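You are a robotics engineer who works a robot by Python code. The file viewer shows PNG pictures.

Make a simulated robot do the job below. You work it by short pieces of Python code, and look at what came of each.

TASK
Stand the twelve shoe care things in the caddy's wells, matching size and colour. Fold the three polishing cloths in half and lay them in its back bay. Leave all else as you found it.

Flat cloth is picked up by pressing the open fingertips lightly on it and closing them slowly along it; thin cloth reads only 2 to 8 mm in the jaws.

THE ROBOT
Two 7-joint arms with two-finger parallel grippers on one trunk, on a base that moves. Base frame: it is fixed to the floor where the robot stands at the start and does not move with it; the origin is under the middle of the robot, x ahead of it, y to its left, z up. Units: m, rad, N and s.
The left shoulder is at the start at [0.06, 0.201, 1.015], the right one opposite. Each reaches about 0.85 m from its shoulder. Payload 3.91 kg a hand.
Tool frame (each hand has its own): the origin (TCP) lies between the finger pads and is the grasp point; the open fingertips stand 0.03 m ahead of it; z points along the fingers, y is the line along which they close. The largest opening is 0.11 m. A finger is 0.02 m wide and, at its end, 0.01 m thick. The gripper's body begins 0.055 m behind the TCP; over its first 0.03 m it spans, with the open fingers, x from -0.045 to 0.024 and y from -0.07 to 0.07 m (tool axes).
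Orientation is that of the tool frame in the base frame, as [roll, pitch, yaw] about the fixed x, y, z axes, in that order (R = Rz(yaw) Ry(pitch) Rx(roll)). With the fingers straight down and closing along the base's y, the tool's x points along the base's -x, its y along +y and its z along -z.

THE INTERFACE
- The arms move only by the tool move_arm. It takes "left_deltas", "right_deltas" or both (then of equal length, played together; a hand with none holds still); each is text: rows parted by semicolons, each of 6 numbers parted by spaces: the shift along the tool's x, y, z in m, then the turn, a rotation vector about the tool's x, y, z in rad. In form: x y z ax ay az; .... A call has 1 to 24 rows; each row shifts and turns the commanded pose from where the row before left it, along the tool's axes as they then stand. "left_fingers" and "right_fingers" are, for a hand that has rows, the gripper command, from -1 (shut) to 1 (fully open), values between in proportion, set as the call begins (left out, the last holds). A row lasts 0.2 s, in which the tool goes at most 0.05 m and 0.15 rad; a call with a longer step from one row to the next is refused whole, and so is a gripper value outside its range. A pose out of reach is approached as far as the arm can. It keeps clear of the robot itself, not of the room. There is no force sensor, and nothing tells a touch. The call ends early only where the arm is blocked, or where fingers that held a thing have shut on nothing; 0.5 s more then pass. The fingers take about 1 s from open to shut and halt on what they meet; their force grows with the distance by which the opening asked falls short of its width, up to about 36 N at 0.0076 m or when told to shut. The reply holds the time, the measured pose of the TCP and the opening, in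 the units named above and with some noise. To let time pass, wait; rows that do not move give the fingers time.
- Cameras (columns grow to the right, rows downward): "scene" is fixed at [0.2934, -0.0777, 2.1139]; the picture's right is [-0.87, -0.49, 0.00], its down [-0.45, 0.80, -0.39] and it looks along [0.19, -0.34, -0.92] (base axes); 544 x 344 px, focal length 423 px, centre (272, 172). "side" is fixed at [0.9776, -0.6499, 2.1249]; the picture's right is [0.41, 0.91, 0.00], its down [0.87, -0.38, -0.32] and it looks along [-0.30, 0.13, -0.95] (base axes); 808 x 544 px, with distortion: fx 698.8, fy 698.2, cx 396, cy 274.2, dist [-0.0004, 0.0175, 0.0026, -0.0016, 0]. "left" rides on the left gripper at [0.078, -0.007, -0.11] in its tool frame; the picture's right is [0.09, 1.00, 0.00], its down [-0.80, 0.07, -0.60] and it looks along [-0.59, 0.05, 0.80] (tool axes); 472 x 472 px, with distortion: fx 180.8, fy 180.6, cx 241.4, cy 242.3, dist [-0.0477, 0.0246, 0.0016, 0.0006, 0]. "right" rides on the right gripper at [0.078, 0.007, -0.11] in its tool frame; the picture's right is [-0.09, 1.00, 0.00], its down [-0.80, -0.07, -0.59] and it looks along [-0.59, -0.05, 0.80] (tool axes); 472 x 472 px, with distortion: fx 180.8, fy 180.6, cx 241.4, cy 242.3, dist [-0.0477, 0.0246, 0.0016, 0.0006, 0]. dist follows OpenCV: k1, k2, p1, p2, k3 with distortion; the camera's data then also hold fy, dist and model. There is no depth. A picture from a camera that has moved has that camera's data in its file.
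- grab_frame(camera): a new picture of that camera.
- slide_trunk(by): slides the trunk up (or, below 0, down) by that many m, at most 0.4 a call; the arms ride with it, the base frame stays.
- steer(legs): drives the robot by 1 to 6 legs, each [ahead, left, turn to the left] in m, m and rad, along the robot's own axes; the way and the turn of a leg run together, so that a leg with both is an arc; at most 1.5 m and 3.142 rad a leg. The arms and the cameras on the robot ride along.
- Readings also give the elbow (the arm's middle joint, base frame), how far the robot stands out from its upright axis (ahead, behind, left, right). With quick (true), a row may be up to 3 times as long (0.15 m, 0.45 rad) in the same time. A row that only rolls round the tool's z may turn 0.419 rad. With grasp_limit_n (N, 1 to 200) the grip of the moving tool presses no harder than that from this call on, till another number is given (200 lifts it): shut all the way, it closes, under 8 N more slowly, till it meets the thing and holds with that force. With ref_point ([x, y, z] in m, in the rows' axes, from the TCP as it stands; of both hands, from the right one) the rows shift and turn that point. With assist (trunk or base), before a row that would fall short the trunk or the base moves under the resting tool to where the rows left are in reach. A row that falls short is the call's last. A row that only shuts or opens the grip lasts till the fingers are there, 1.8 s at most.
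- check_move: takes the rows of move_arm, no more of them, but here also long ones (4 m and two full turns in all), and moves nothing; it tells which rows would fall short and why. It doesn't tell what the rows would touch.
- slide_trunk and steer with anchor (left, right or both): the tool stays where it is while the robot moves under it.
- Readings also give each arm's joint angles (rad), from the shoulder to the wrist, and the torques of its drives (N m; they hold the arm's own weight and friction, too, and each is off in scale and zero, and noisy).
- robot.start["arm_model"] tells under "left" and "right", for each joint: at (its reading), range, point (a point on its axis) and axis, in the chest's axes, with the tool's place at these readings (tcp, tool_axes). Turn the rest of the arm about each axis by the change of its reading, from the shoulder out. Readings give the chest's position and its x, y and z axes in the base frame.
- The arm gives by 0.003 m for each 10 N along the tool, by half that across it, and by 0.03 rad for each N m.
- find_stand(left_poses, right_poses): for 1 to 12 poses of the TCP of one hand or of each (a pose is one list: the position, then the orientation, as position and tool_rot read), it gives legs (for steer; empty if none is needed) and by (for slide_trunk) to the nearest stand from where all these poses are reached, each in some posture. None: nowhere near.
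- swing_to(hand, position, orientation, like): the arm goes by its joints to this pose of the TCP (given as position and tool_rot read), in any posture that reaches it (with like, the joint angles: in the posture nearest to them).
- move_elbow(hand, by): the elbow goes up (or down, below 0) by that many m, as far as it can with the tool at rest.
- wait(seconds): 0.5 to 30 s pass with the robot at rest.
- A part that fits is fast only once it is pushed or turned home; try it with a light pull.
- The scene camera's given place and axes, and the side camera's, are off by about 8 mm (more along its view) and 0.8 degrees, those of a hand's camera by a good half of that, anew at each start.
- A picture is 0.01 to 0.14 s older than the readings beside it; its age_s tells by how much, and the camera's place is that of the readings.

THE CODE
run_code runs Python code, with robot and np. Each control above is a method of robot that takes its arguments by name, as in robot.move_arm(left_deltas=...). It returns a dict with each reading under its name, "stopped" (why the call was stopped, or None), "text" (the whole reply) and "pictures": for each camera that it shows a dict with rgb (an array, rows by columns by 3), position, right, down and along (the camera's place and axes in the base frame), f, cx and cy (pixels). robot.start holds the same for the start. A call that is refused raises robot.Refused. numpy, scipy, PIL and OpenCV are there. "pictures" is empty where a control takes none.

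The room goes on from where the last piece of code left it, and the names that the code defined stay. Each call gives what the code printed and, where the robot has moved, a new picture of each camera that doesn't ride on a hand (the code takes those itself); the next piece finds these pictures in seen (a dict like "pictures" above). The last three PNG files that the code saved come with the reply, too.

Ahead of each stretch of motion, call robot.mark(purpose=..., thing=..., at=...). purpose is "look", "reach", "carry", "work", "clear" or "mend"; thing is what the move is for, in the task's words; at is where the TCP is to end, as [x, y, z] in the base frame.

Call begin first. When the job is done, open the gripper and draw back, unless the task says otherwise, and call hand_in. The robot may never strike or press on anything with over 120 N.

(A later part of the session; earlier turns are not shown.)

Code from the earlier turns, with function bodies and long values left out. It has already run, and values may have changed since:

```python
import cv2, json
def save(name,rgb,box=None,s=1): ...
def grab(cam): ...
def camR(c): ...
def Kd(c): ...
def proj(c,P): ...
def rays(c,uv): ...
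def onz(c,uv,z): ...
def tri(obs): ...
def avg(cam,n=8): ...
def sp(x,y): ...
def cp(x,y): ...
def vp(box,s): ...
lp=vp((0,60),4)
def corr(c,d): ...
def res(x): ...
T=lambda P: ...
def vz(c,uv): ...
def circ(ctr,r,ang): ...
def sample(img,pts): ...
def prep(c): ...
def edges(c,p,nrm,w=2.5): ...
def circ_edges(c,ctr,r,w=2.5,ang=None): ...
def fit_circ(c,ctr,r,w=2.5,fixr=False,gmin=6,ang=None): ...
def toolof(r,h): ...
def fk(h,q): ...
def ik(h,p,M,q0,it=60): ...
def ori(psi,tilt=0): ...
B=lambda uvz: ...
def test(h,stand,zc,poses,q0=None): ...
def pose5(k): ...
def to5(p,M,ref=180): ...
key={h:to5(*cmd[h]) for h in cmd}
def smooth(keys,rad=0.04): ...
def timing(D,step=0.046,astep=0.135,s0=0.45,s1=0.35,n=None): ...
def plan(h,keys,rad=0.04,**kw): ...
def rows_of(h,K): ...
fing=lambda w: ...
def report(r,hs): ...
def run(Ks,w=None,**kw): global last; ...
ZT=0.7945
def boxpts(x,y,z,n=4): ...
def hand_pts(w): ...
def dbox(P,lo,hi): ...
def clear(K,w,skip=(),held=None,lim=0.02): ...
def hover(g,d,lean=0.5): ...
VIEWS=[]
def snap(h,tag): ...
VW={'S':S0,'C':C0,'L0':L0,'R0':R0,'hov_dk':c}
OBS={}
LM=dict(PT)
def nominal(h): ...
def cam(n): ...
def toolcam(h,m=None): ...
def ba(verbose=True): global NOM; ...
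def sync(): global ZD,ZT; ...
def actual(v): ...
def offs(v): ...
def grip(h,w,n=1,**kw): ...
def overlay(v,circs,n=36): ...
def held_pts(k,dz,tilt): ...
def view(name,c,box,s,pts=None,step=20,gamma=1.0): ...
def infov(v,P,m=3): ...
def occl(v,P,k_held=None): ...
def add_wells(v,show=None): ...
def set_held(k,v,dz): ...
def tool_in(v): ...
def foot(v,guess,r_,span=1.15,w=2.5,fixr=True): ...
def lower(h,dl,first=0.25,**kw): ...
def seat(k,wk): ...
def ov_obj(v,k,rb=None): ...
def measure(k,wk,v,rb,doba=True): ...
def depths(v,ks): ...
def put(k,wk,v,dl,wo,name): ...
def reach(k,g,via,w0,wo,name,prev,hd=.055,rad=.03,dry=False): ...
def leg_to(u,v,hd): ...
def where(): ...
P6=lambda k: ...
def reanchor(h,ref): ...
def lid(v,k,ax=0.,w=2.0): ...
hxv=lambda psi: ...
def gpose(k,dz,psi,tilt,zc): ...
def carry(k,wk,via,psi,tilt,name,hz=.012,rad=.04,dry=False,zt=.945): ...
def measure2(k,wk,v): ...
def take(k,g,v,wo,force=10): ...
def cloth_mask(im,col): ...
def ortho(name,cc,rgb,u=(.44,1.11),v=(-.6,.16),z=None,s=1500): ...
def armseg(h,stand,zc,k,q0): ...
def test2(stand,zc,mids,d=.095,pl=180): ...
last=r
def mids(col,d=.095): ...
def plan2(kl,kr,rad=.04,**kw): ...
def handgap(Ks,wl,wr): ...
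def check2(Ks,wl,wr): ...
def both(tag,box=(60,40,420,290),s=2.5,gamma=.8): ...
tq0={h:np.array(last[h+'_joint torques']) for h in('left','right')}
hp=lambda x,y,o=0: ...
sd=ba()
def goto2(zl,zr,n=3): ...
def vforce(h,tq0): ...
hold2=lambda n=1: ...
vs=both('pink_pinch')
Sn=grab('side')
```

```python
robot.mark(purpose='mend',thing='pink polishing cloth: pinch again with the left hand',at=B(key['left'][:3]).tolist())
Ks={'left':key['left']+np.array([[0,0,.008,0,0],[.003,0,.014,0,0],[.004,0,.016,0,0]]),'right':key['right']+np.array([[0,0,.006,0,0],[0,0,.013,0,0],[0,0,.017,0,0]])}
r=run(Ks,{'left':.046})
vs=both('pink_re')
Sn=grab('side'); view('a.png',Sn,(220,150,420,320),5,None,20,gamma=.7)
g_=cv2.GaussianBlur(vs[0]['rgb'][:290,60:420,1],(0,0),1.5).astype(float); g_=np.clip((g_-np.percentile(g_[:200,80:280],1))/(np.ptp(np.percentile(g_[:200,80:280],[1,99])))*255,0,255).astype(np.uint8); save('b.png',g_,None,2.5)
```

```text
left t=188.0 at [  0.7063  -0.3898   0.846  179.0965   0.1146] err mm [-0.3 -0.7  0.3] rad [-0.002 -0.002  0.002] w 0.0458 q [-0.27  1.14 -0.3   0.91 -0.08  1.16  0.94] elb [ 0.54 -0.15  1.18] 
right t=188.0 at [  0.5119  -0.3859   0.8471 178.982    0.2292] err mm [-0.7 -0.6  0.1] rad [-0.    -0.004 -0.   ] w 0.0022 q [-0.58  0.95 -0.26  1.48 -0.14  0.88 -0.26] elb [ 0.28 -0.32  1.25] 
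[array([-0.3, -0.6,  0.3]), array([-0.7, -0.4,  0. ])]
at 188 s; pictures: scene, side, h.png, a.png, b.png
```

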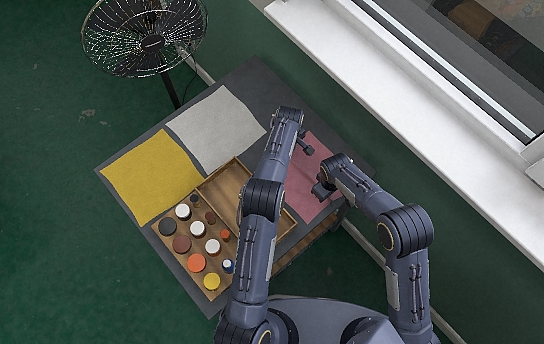

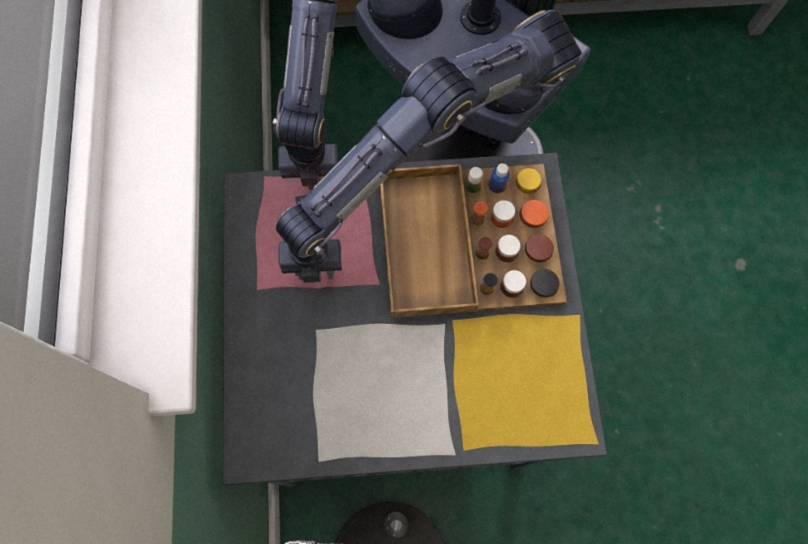

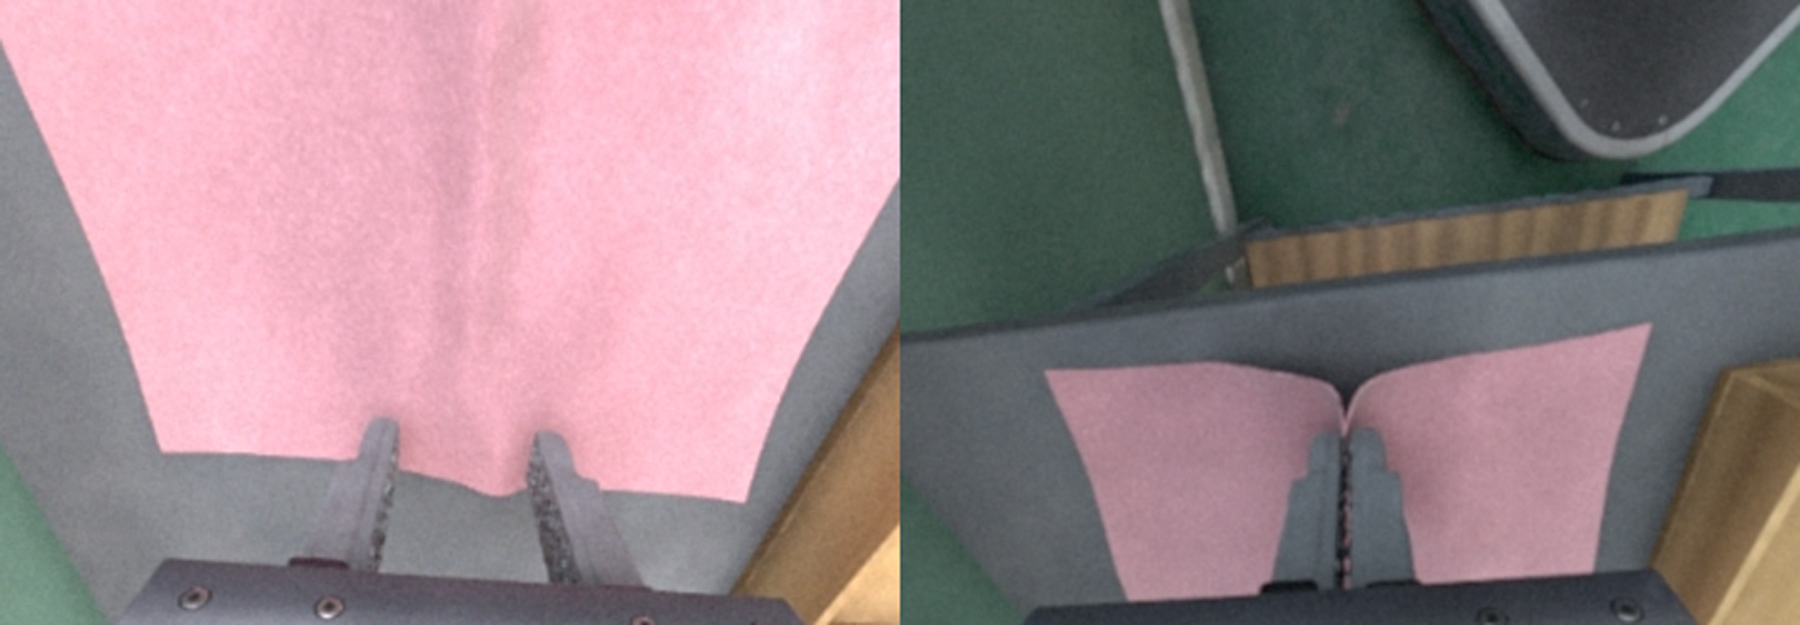

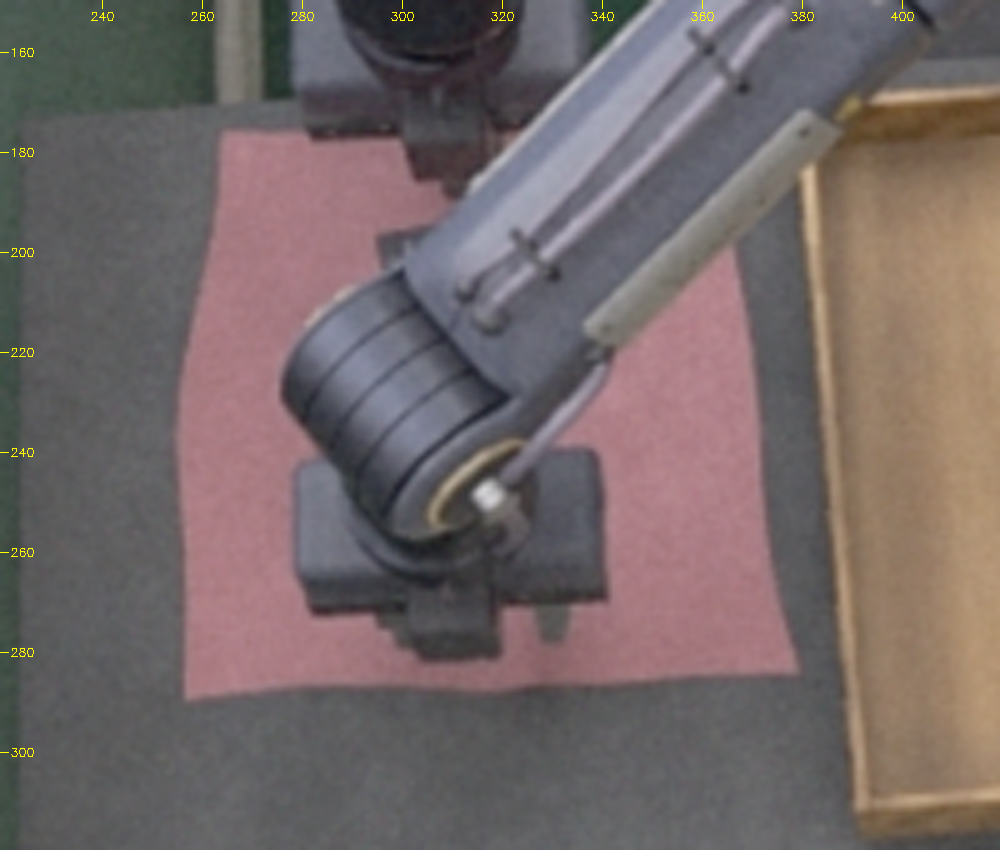

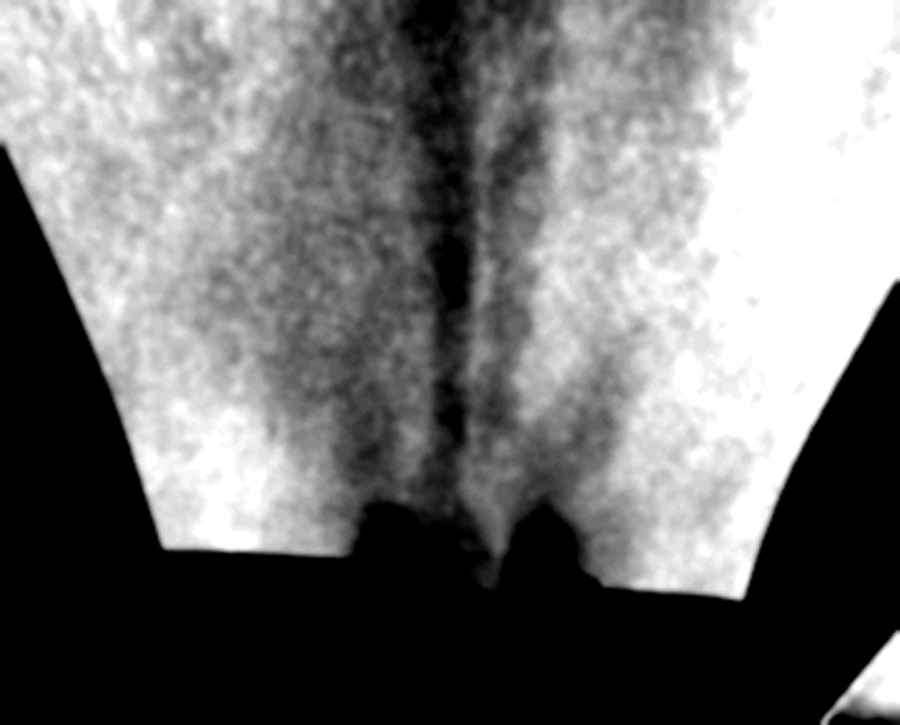

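```python
cc=cam(vs[0]); cn=T(onz(cc,[hp(160,451),hp(746,502),hp(497,495)],.8016)); print(cn, cn[:2].mean(0))
k1=key['left'].copy(); k1[:3]=[.704,cn[:2,1].mean()+.0005,.8296]; print(k1)
K=key['left']+(k1-key['left'])*np.array([[.9,.9,.5,0,0],[1,1,.85,0,0],[1,1,1,0,0]])
r=run({'left':K}); print(round(vforce('left',tq0),1))
r=grip('left',0,grasp_limit_n=7)
vs=both('pink_pinch2')
```

```text
[[ 0.7235 -0.5099  0.8016]
 [ 0.7305 -0.2656  0.8016]
 [ 0.7351 -0.3731  0.8016]] [ 0.727  -0.3878  0.8016]
[  0.704   -0.3873   0.8296 179.       0.    ]
left t=188.8 at [  0.7043  -0.3877   0.8317 179.0965   0.1146] err mm [ 0.3 -0.4  2.1] rad [-0.002 -0.002  0.002] w 0.0456 q [-0.26  1.15 -0.3   0.93 -0.08  1.12  0.94] elb [ 0.54 -0.15  1.17] 
2.7
left t=192.2 at [  0.7043  -0.3887   0.8317 178.9225   0.4011] err mm [ 0.3 -1.5  2.1] rad [-0.006 -0.007 -0.001] w 0.0021 q [-0.26  1.15 -0.3   0.94 -0.08  1.11  0.94] elb [ 0.54 -0.16  1.17] 
[array([ 0.2, -1.4,  2.1]), array([-0.5, -0.3, -0.2])]
at 192 s; pictures: scene, side, h.png
```

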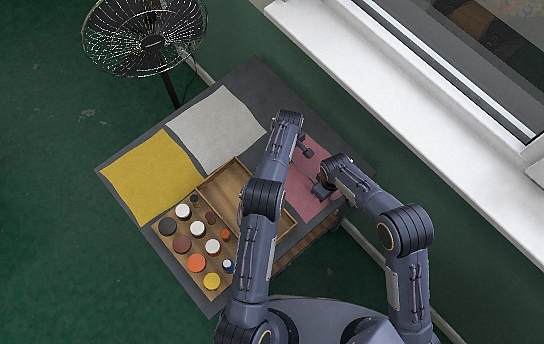

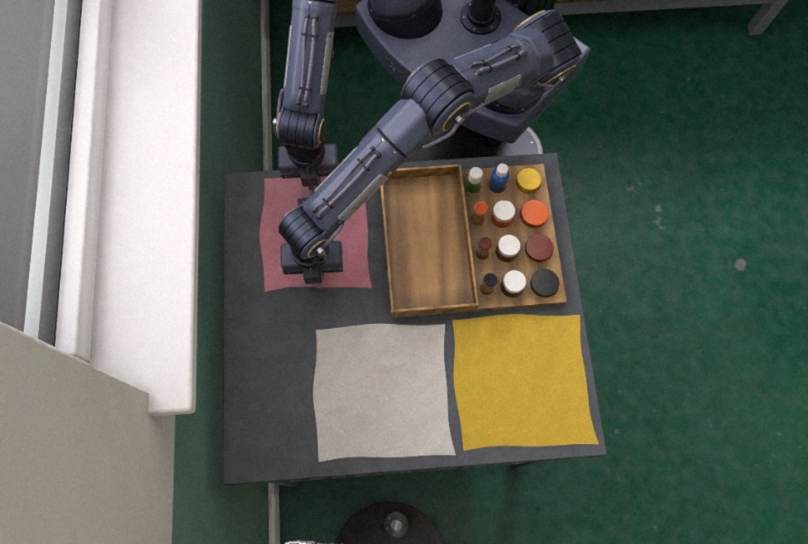

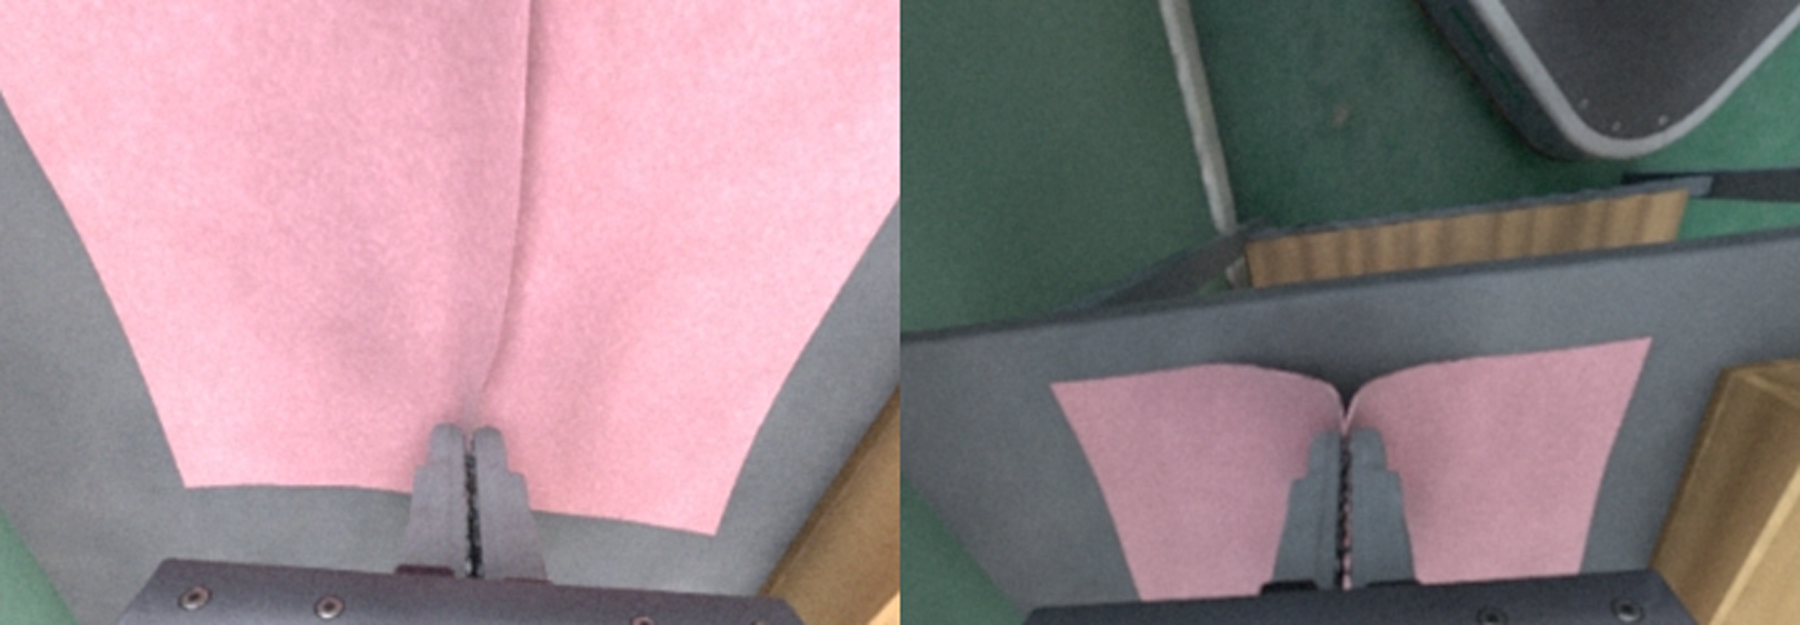

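```python
UB=(T(LM['b_nl'])[0]+T(LM['b_fl'])[0]+T(LM['b_nr'])[0]+T(LM['b_fr'])[0])/4; print(UB)
def pair(u,v,z,d=.097,psi=180,sk=0): return [u+d,v+sk,z,psi,0],[u-d,v-sk,z,psi,0]
def planp(ms,**kw): P=[pair(*m) for m in ms]; return plan2([p[0] for p in P],[p[1] for p in P],**kw)
Ks=planp([(.609,-.387,.875,.0965,179),(.615,-.383,.955),(UB,-.305,.955)],rad=.035,step=.025)
assert check2(Ks,.003,.003)
robot.mark(purpose='work',thing='pink polishing cloth: fold in half by lifting its middle line',at=B(Ks['right'][-1][:3]).tolist())
r=run(Ks,grasp_limit_n=15)
vs=both('pink_hang')
Sn=grab('side'); Cn=grab('scene'); view('a.png',Sn,(260,130,440,320),5,None,20,gamma=.7); view('b.png',Cn,(200,110,350,260),6,None,20,gamma=.7)
```

```text
0.6485339407046515
10 rows; hand gap 0.049 {} {}
every row is in reach
left t=195.2 at [  0.7445  -0.3057   0.9553 180.1852  -0.1146] err mm [-1.  -0.7  0.3] rad [0.    0.002 0.003] w 0.0021 q [-0.23  0.84 -0.33  1.03 -0.11  1.3   0.83] elb [ 0.54 -0.08  1.25] 
right t=195.2 at [  0.5514  -0.3053   0.9557 180.1283   0.1719] err mm [-0.1 -0.3  0.7] rad [ 0.002 -0.003  0.002] w 0.0021 q [-0.79  0.88 -0.25  1.31 -0.1   1.17 -0.13] elb [ 0.26 -0.27  1.28] 
[array([-1. , -0.7,  0.4]), array([-0.2, -0.1,  0.6])]
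at 196 s; pictures: scene, side, h.png, a.png, b.png
```

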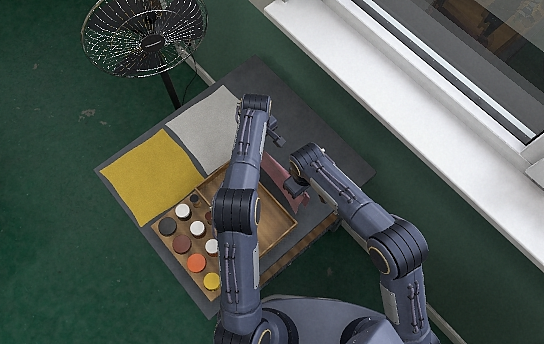

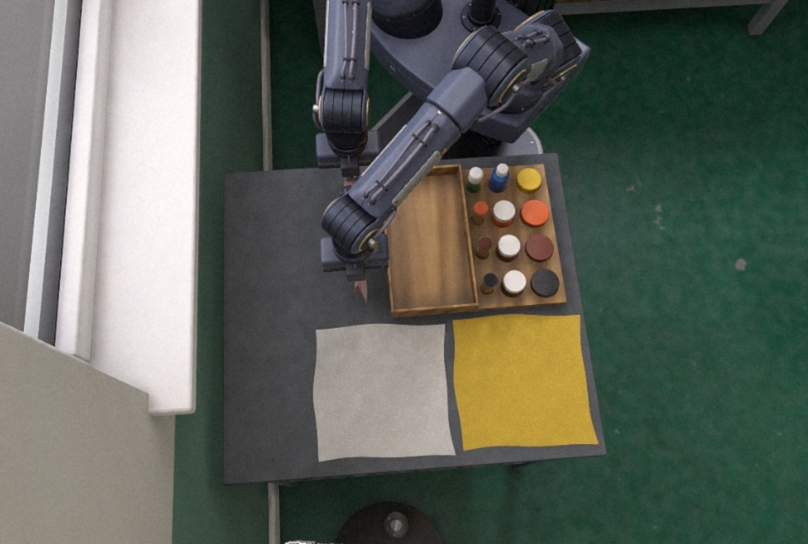

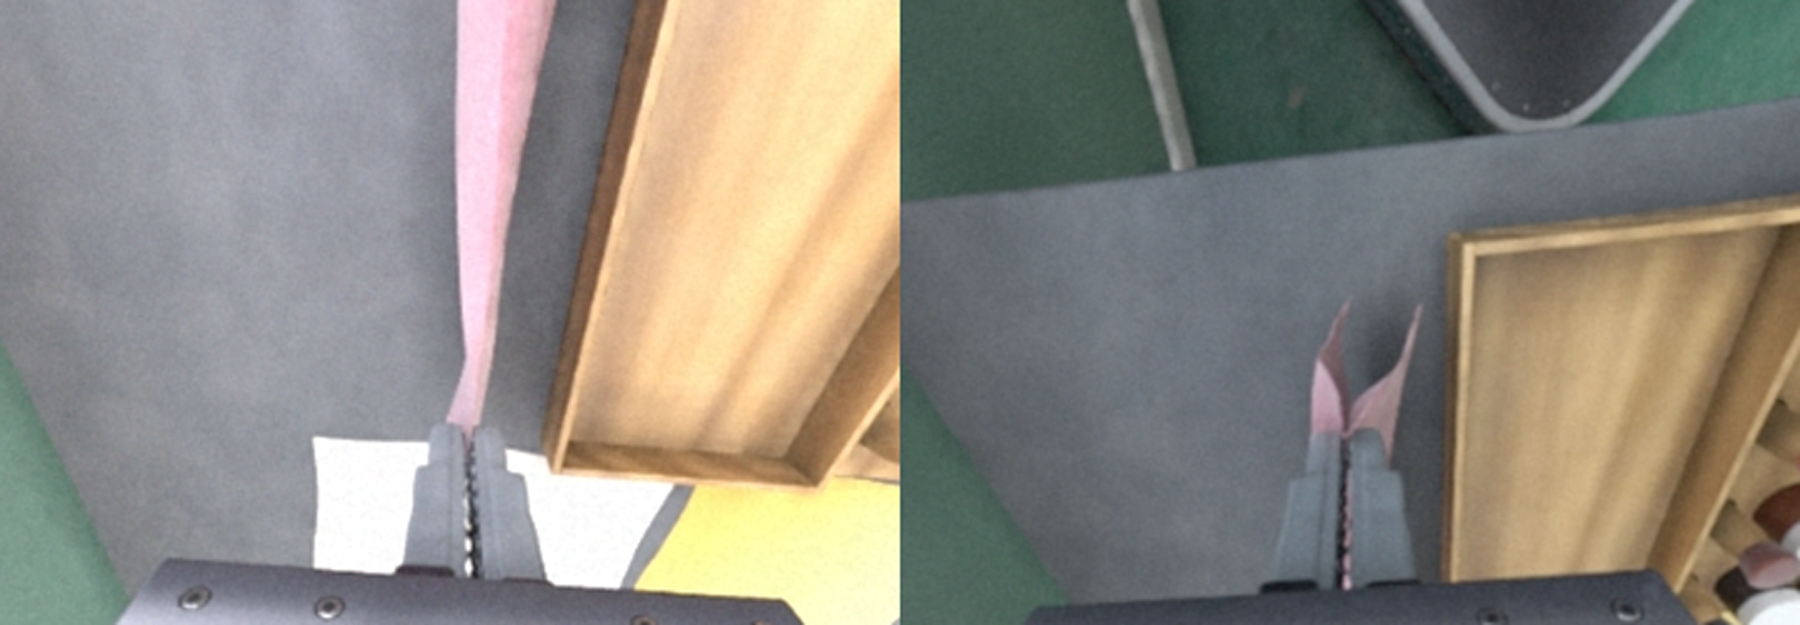

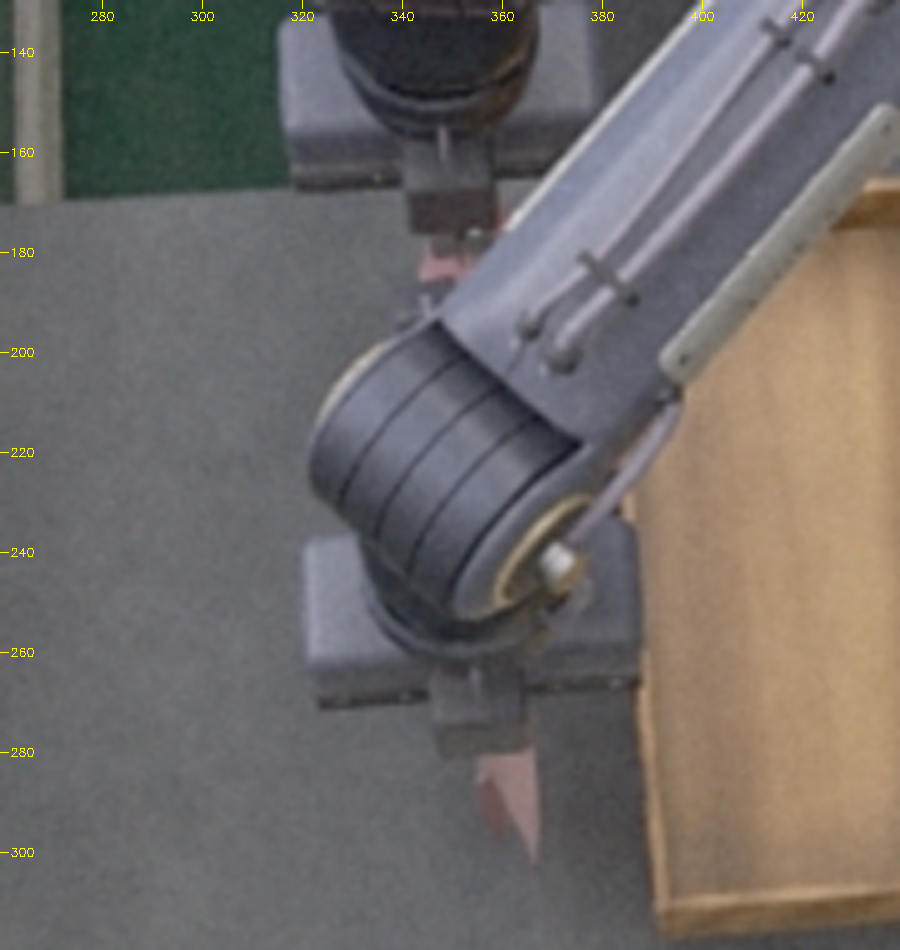

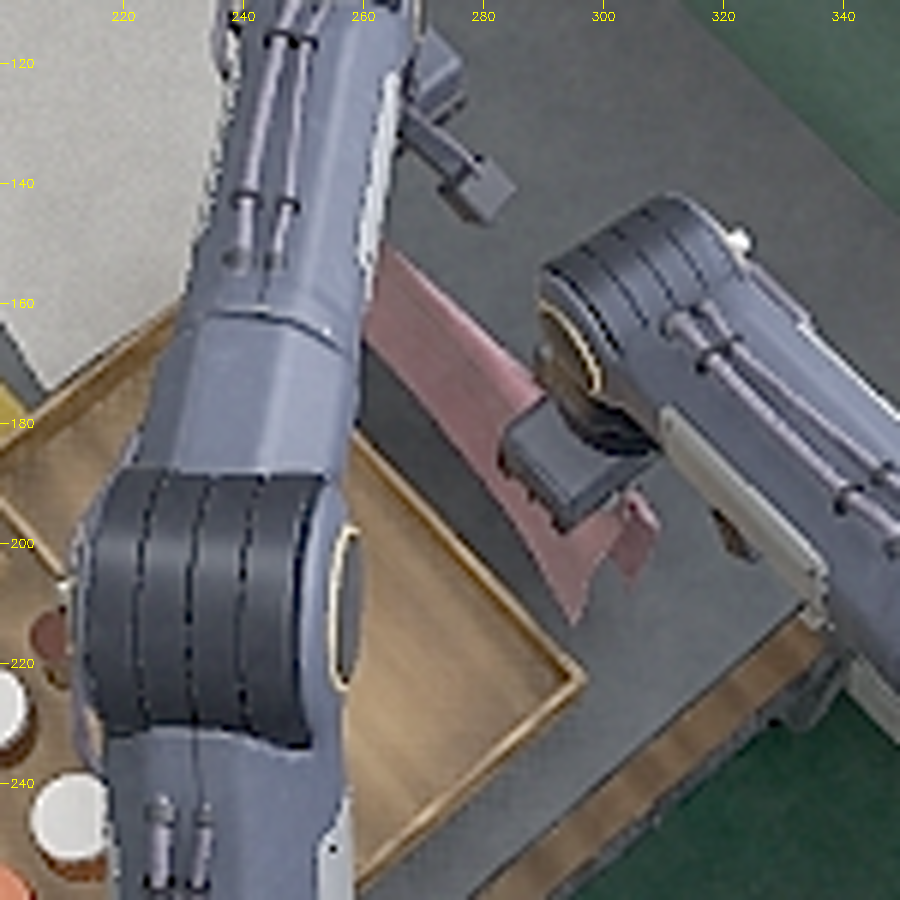

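```python
def camnow(n,pic):
    pic=dict(pic); pic['hand']=None; pic['tag']=n; return cam(pic)
Cc=camnow('C',Cn); b=vp((200,110),6)
for h_,s_ in(((1352,298),(632,587)),((1421,305),(574,625))):
    P,e=tri([(cam(vs[1]),hp(*h_,900)),(Cc,b(*s_))]); print(T(P),e)
P,e=tri([(cam('L0'),lp(103,733)),(cam('hov_W_g'),np.array([1078,772])/3-.33)]); print('far back floor corner',T(P),e)
P,e=tri([(cam('S'),vp((370,145),6)(88,208)),(cam('hov_W_b1'),np.array([265,698])/3-.33),(cam('hov_W_o1'),np.array([487,747])/3-.33)]); print('near back floor corner',T(P),e)
print('inner top corners',T(onz(cam(vs[1]),[hp(1476,256,900),hp(1462,236,900)],.8422)),T(onz(cam(vs[0]),[hp(563,468),hp(815,484),hp(822,492)],.8422)))
```

```text
[ 0.5181 -0.3011  0.8433] [1.128317030391594, 0.39080591665840686]
[ 0.5259 -0.2678  0.8309] [0.19823670983402808, 0.0726646058487333]
far back floor corner [ 0.7975 -0.243   0.8099] [0.24830911959994859, 0.33607825304847855]
near back floor corner [ 0.5051 -0.2406  0.8122] [0.22615589974800362, 0.5938015614339468, 0.70788825174662]
inner top corners [[ 0.5043 -0.2447  0.8422]
 [ 0.496  -0.2513  0.8422]] [[ 0.7977 -0.2408  0.8422]
 [ 0.7939 -0.0854  0.8422]
 [ 0.799  -0.0777  0.8422]]
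at 196 s; pictures: none, as the robot has not moved
```

```python
Ks=planp([(UB,-.25,.948),(UB,-.195,.915),(UB,-.15,.872),(UB,-.127,.848)],rad=.03,step=.02)
assert check2(Ks,.003,.003)
robot.mark(purpose='carry',thing='folded pink polishing cloth into the back bay',at=B(Ks['right'][-1][:3]).tolist())
r=run(Ks)
vs=both('pink_lay')
Sn=grab('side'); view('a.png',Sn,(340,140,520,330),5,None,20,gamma=.7)
```

```text
12 rows; hand gap 0.051 {('finger', 'bayL'): (np.float64(0.0198), 11.0)} {('finger', 'bayL'): (np.float64(0.0198), 11.0), ('body', 'g'): (np.float64(0.0196), 11.0)}
every row is in reach
left t=199.0 at [  0.7445  -0.1282   0.8489 180.128   -0.1146] err mm [-1.  -1.2  0.9] rad [-0.     0.002  0.002] w 0.0022 q [-0.01  0.63 -0.38  1.64 -0.15  0.8   0.6 ] elb [ 0.56 -0.    1.27] 
right t=199.0 at [  0.5518  -0.127    0.8489 180.0135   0.2292] err mm [ 0.2 -0.   0.9] rad [ 0.001 -0.004  0.   ] w 0.0023 q [-1.06  1.11 -0.18  1.42 -0.05  0.9   0.2 ] elb [ 0.31 -0.17  1.25] 
[array([-1. , -1.2,  0.8]), array([0.1, 0.2, 0.9])]
at 199 s; pictures: scene, side, h.png, a.png
```

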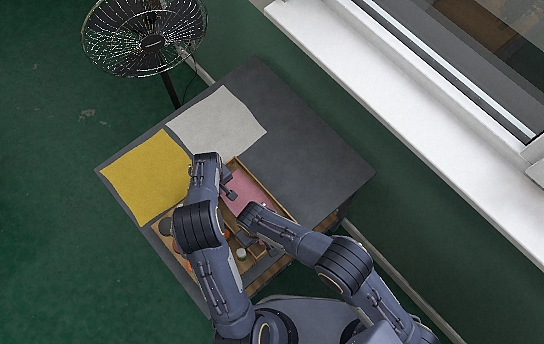

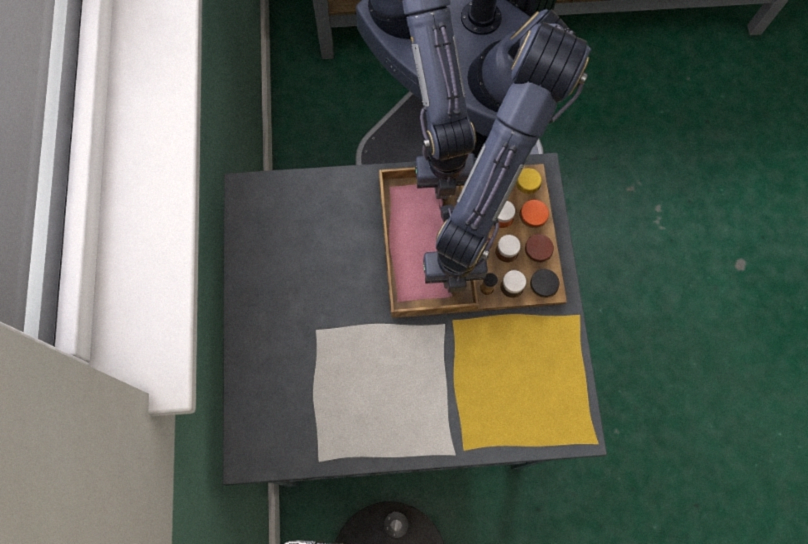

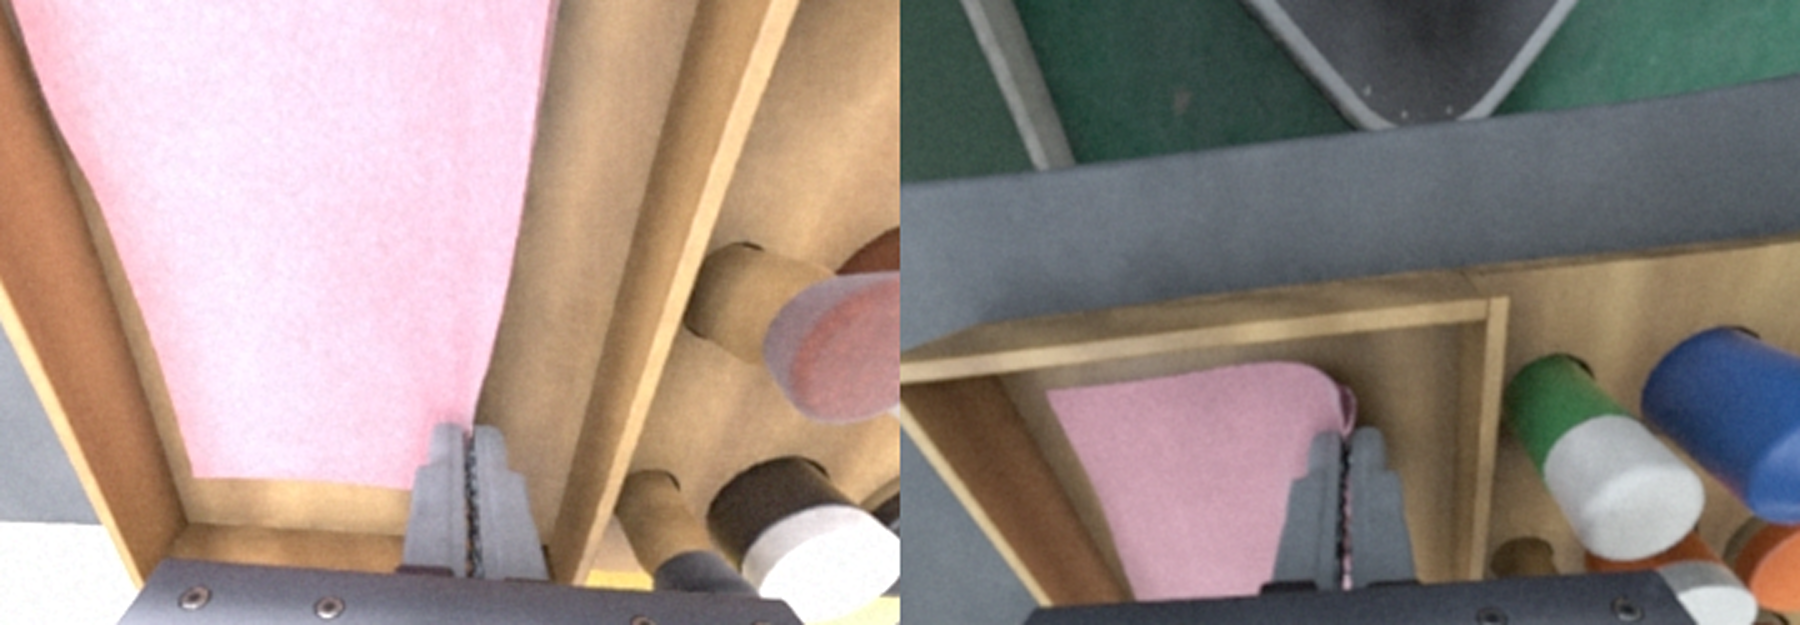

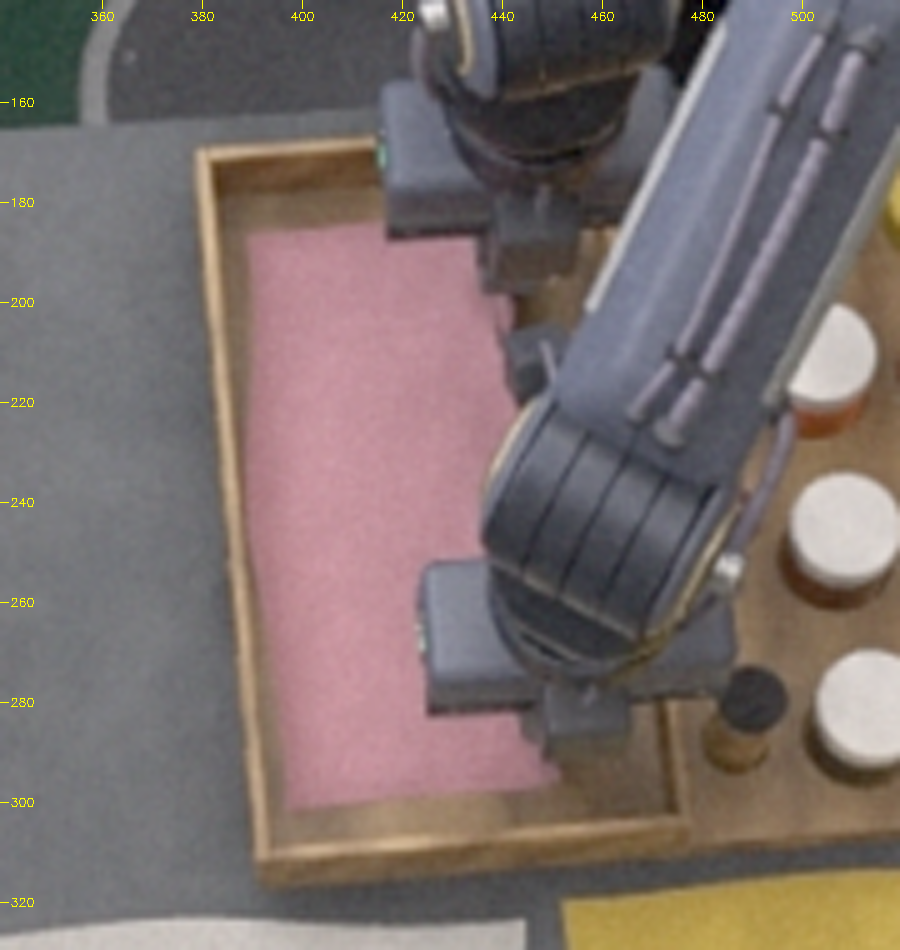

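```python
def rob2tab(stand,x,y):
    a=np.radians(stand[2]); return np.array([stand[0]+x*np.cos(a)-y*np.sin(a),stand[1]+x*np.sin(a)+y*np.cos(a)])
A3=(.1667,-.0232,-45.39)
robot.mark(purpose='clear',thing='pink polishing cloth',at=B(key['right'][:3]+[0,.014,.05]).tolist())
r=run(hold2(),{'left':.019,'right':.019})
vs=both('pink_open')
Ks={h:key[h]+np.array([[0,.007,.001,0,0],[0,.013,.004,0,0],[0,.015,.014,0,0],[0,.014,.034,0,0]]) for h in('left','right')}
kl,kr=key['left'].copy(),key['right'].copy(); key['left'],key['right']=Ks['left'][-1],Ks['right'][-1]
K2=plan2([kl+[0,.005,.062,0,0],[*rob2tab(A3,.52,.235),.912,224.6,0]],[kr+[0,.005,.062,0,0],[*rob2tab(A3,.52,.04),.912,224.6,0]],rad=.03,s0=.6)
key['left'],key['right']=kl,kr
Ks={h:np.r_[Ks[h],K2[h]] for h in Ks}
assert check2(Ks,.019,.019)
r=run(Ks)
vs=both('pink_done')
Sn=grab('side'); Cn=grab('scene'); view('a.png',Sn,(340,140,520,330),5,None,20,gamma=.7); view('b.png',Cn,(180,130,330,280),6,None,20,gamma=.7)
```

```text
left t=199.7 at [  0.7444  -0.1284   0.8489 180.1281  -0.1719] err mm [-1.2 -1.4  0.9] rad [-0.     0.003  0.002] w 0.0192 q [-0.01  0.63 -0.38  1.64 -0.15  0.81  0.6 ] elb [ 0.56 -0.    1.27] 
right t=199.7 at [  0.5516  -0.1271   0.848  180.0135   0.1146] err mm [ 0.  -0.1  0. ] rad [ 0.001 -0.002  0.   ] w 0.0192 q [-1.06  1.11 -0.18  1.42 -0.05  0.9   0.2 ] elb [ 0.31 -0.17  1.25] 
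[array([-1.2, -1.4,  0.8]), array([-0.1,  0.1, -0.1])]
12 rows; hand gap 0.037 {('finger', 'bayL'): (np.float64(0.0019), 2.0), ('finger', 'dk'): (np.float64(0.0159), 2.0)} {('finger', 'bayL'): (np.float64(0.0019), 2.0), ('finger', 'g'): (np.float64(0.0142), 2.0)}
every row is in reach
left t=202.8 at [  0.6984  -0.23     0.9124 224.7146   0.1146] err mm [-0.8 -1.6  0.4] rad [ 0.    -0.003  0.002] w 0.0192 q [-0.37  0.68 -0.55  1.52 -0.02  0.99  1.52] elb [ 0.5  -0.05  1.29] 
right t=202.8 at [  0.5602  -0.3659   0.9126 224.4859   0.2292] err mm [-0.2 -0.6  0.6] rad [ 0.004 -0.002 -0.002] w 0.0192 q [-0.55  0.95 -0.07  1.24 -0.27  1.14 -0.92] elb [ 0.28 -0.32  1.25] 
[array([-0.7, -1.6,  0.4]), array([-0.4, -0.4,  0.5])]
at 203 s; pictures: scene, side, h.png, a.png, b.png
```

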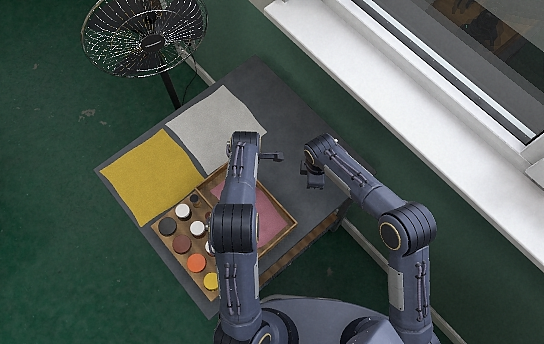

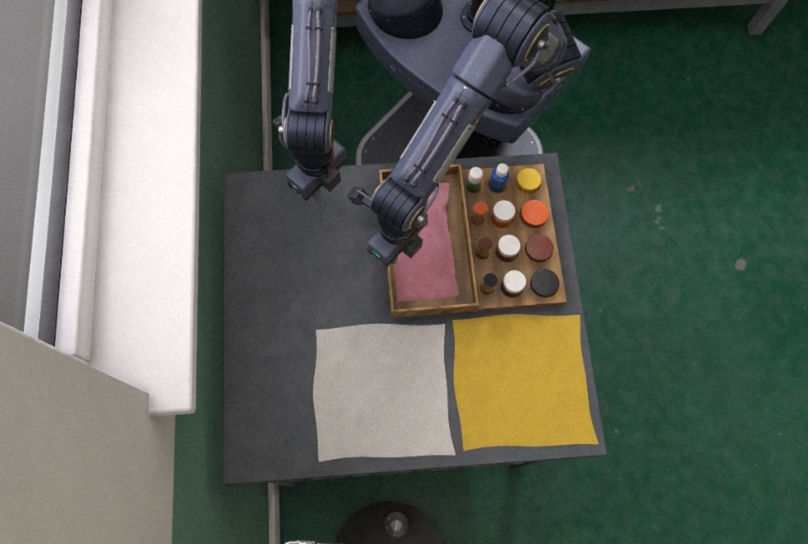

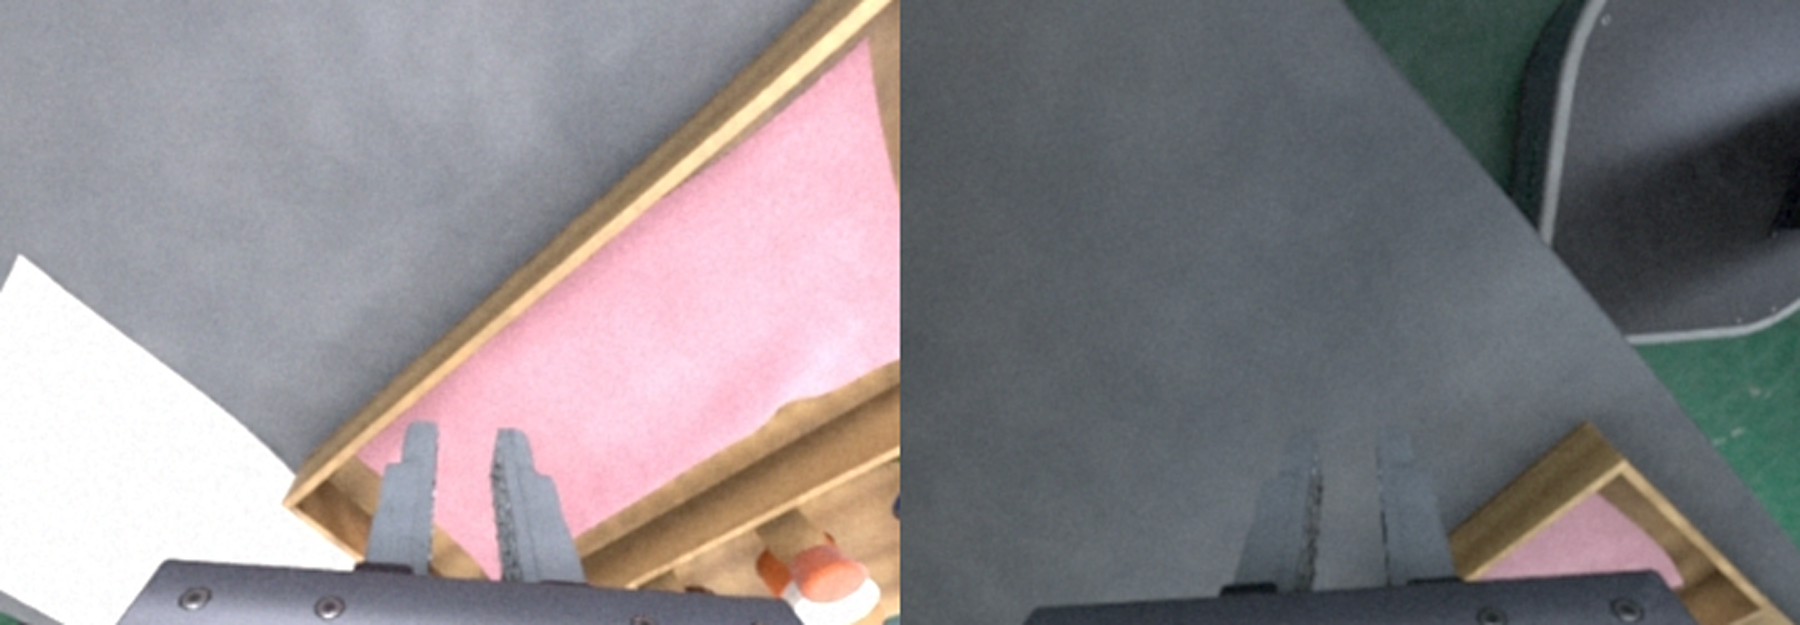

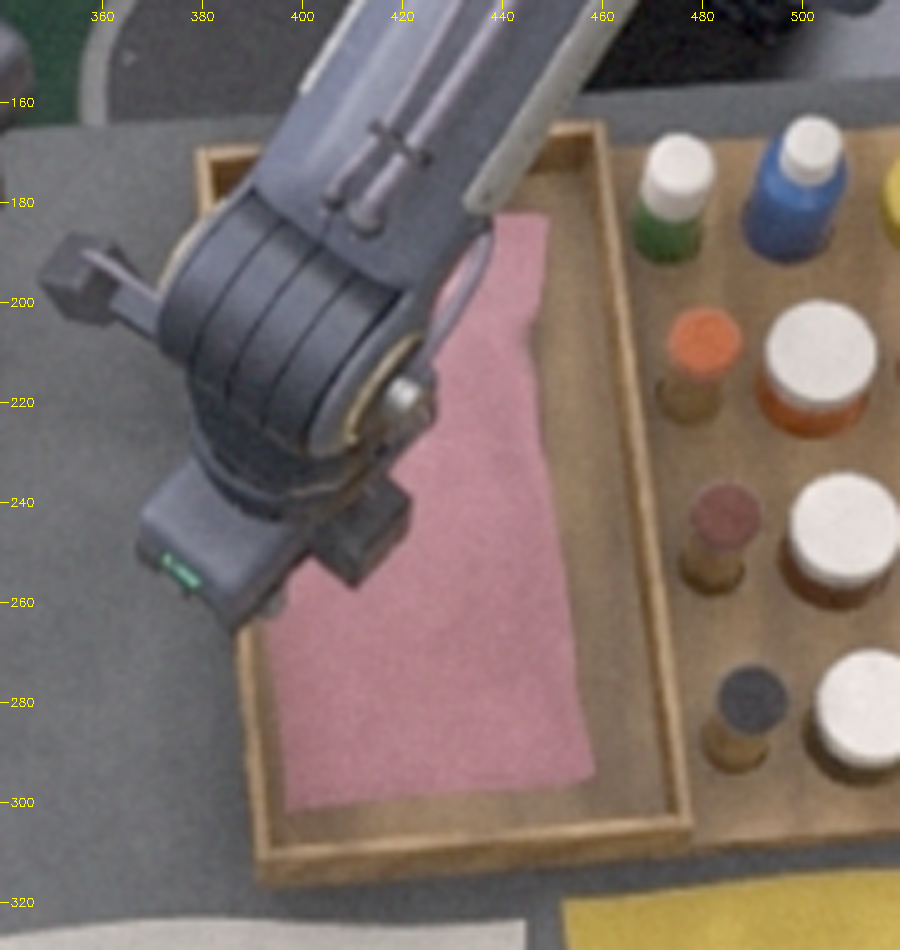

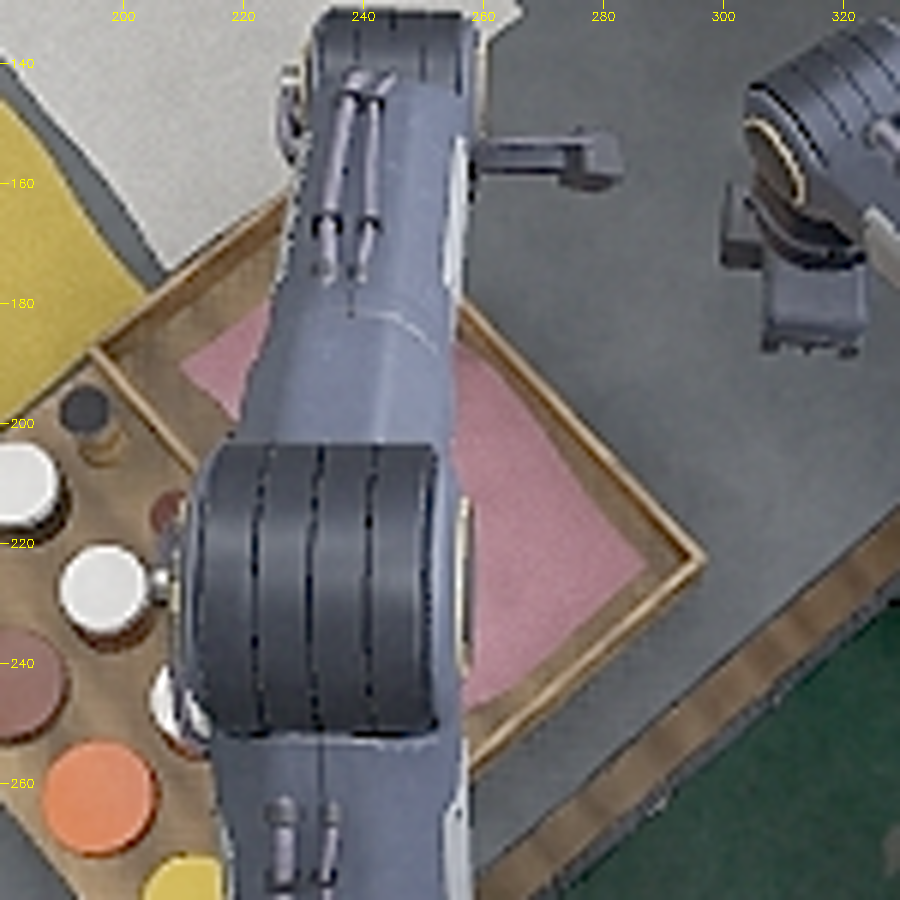

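```python
D={v['tag']:v for v in VIEWS}
view('a.png',D['pink_openright'],(90,150,280,290),7,None,10,gamma=.8); view('b.png',D['pink_openleft'],(20,20,300,280),4,None,20,gamma=1.8); view('c.png',D['pink_doneleft'],(170,0,472,290),4,None,20,gamma=1.6)
```

```text
at 203 s; pictures: a.png, b.png, c.png
```

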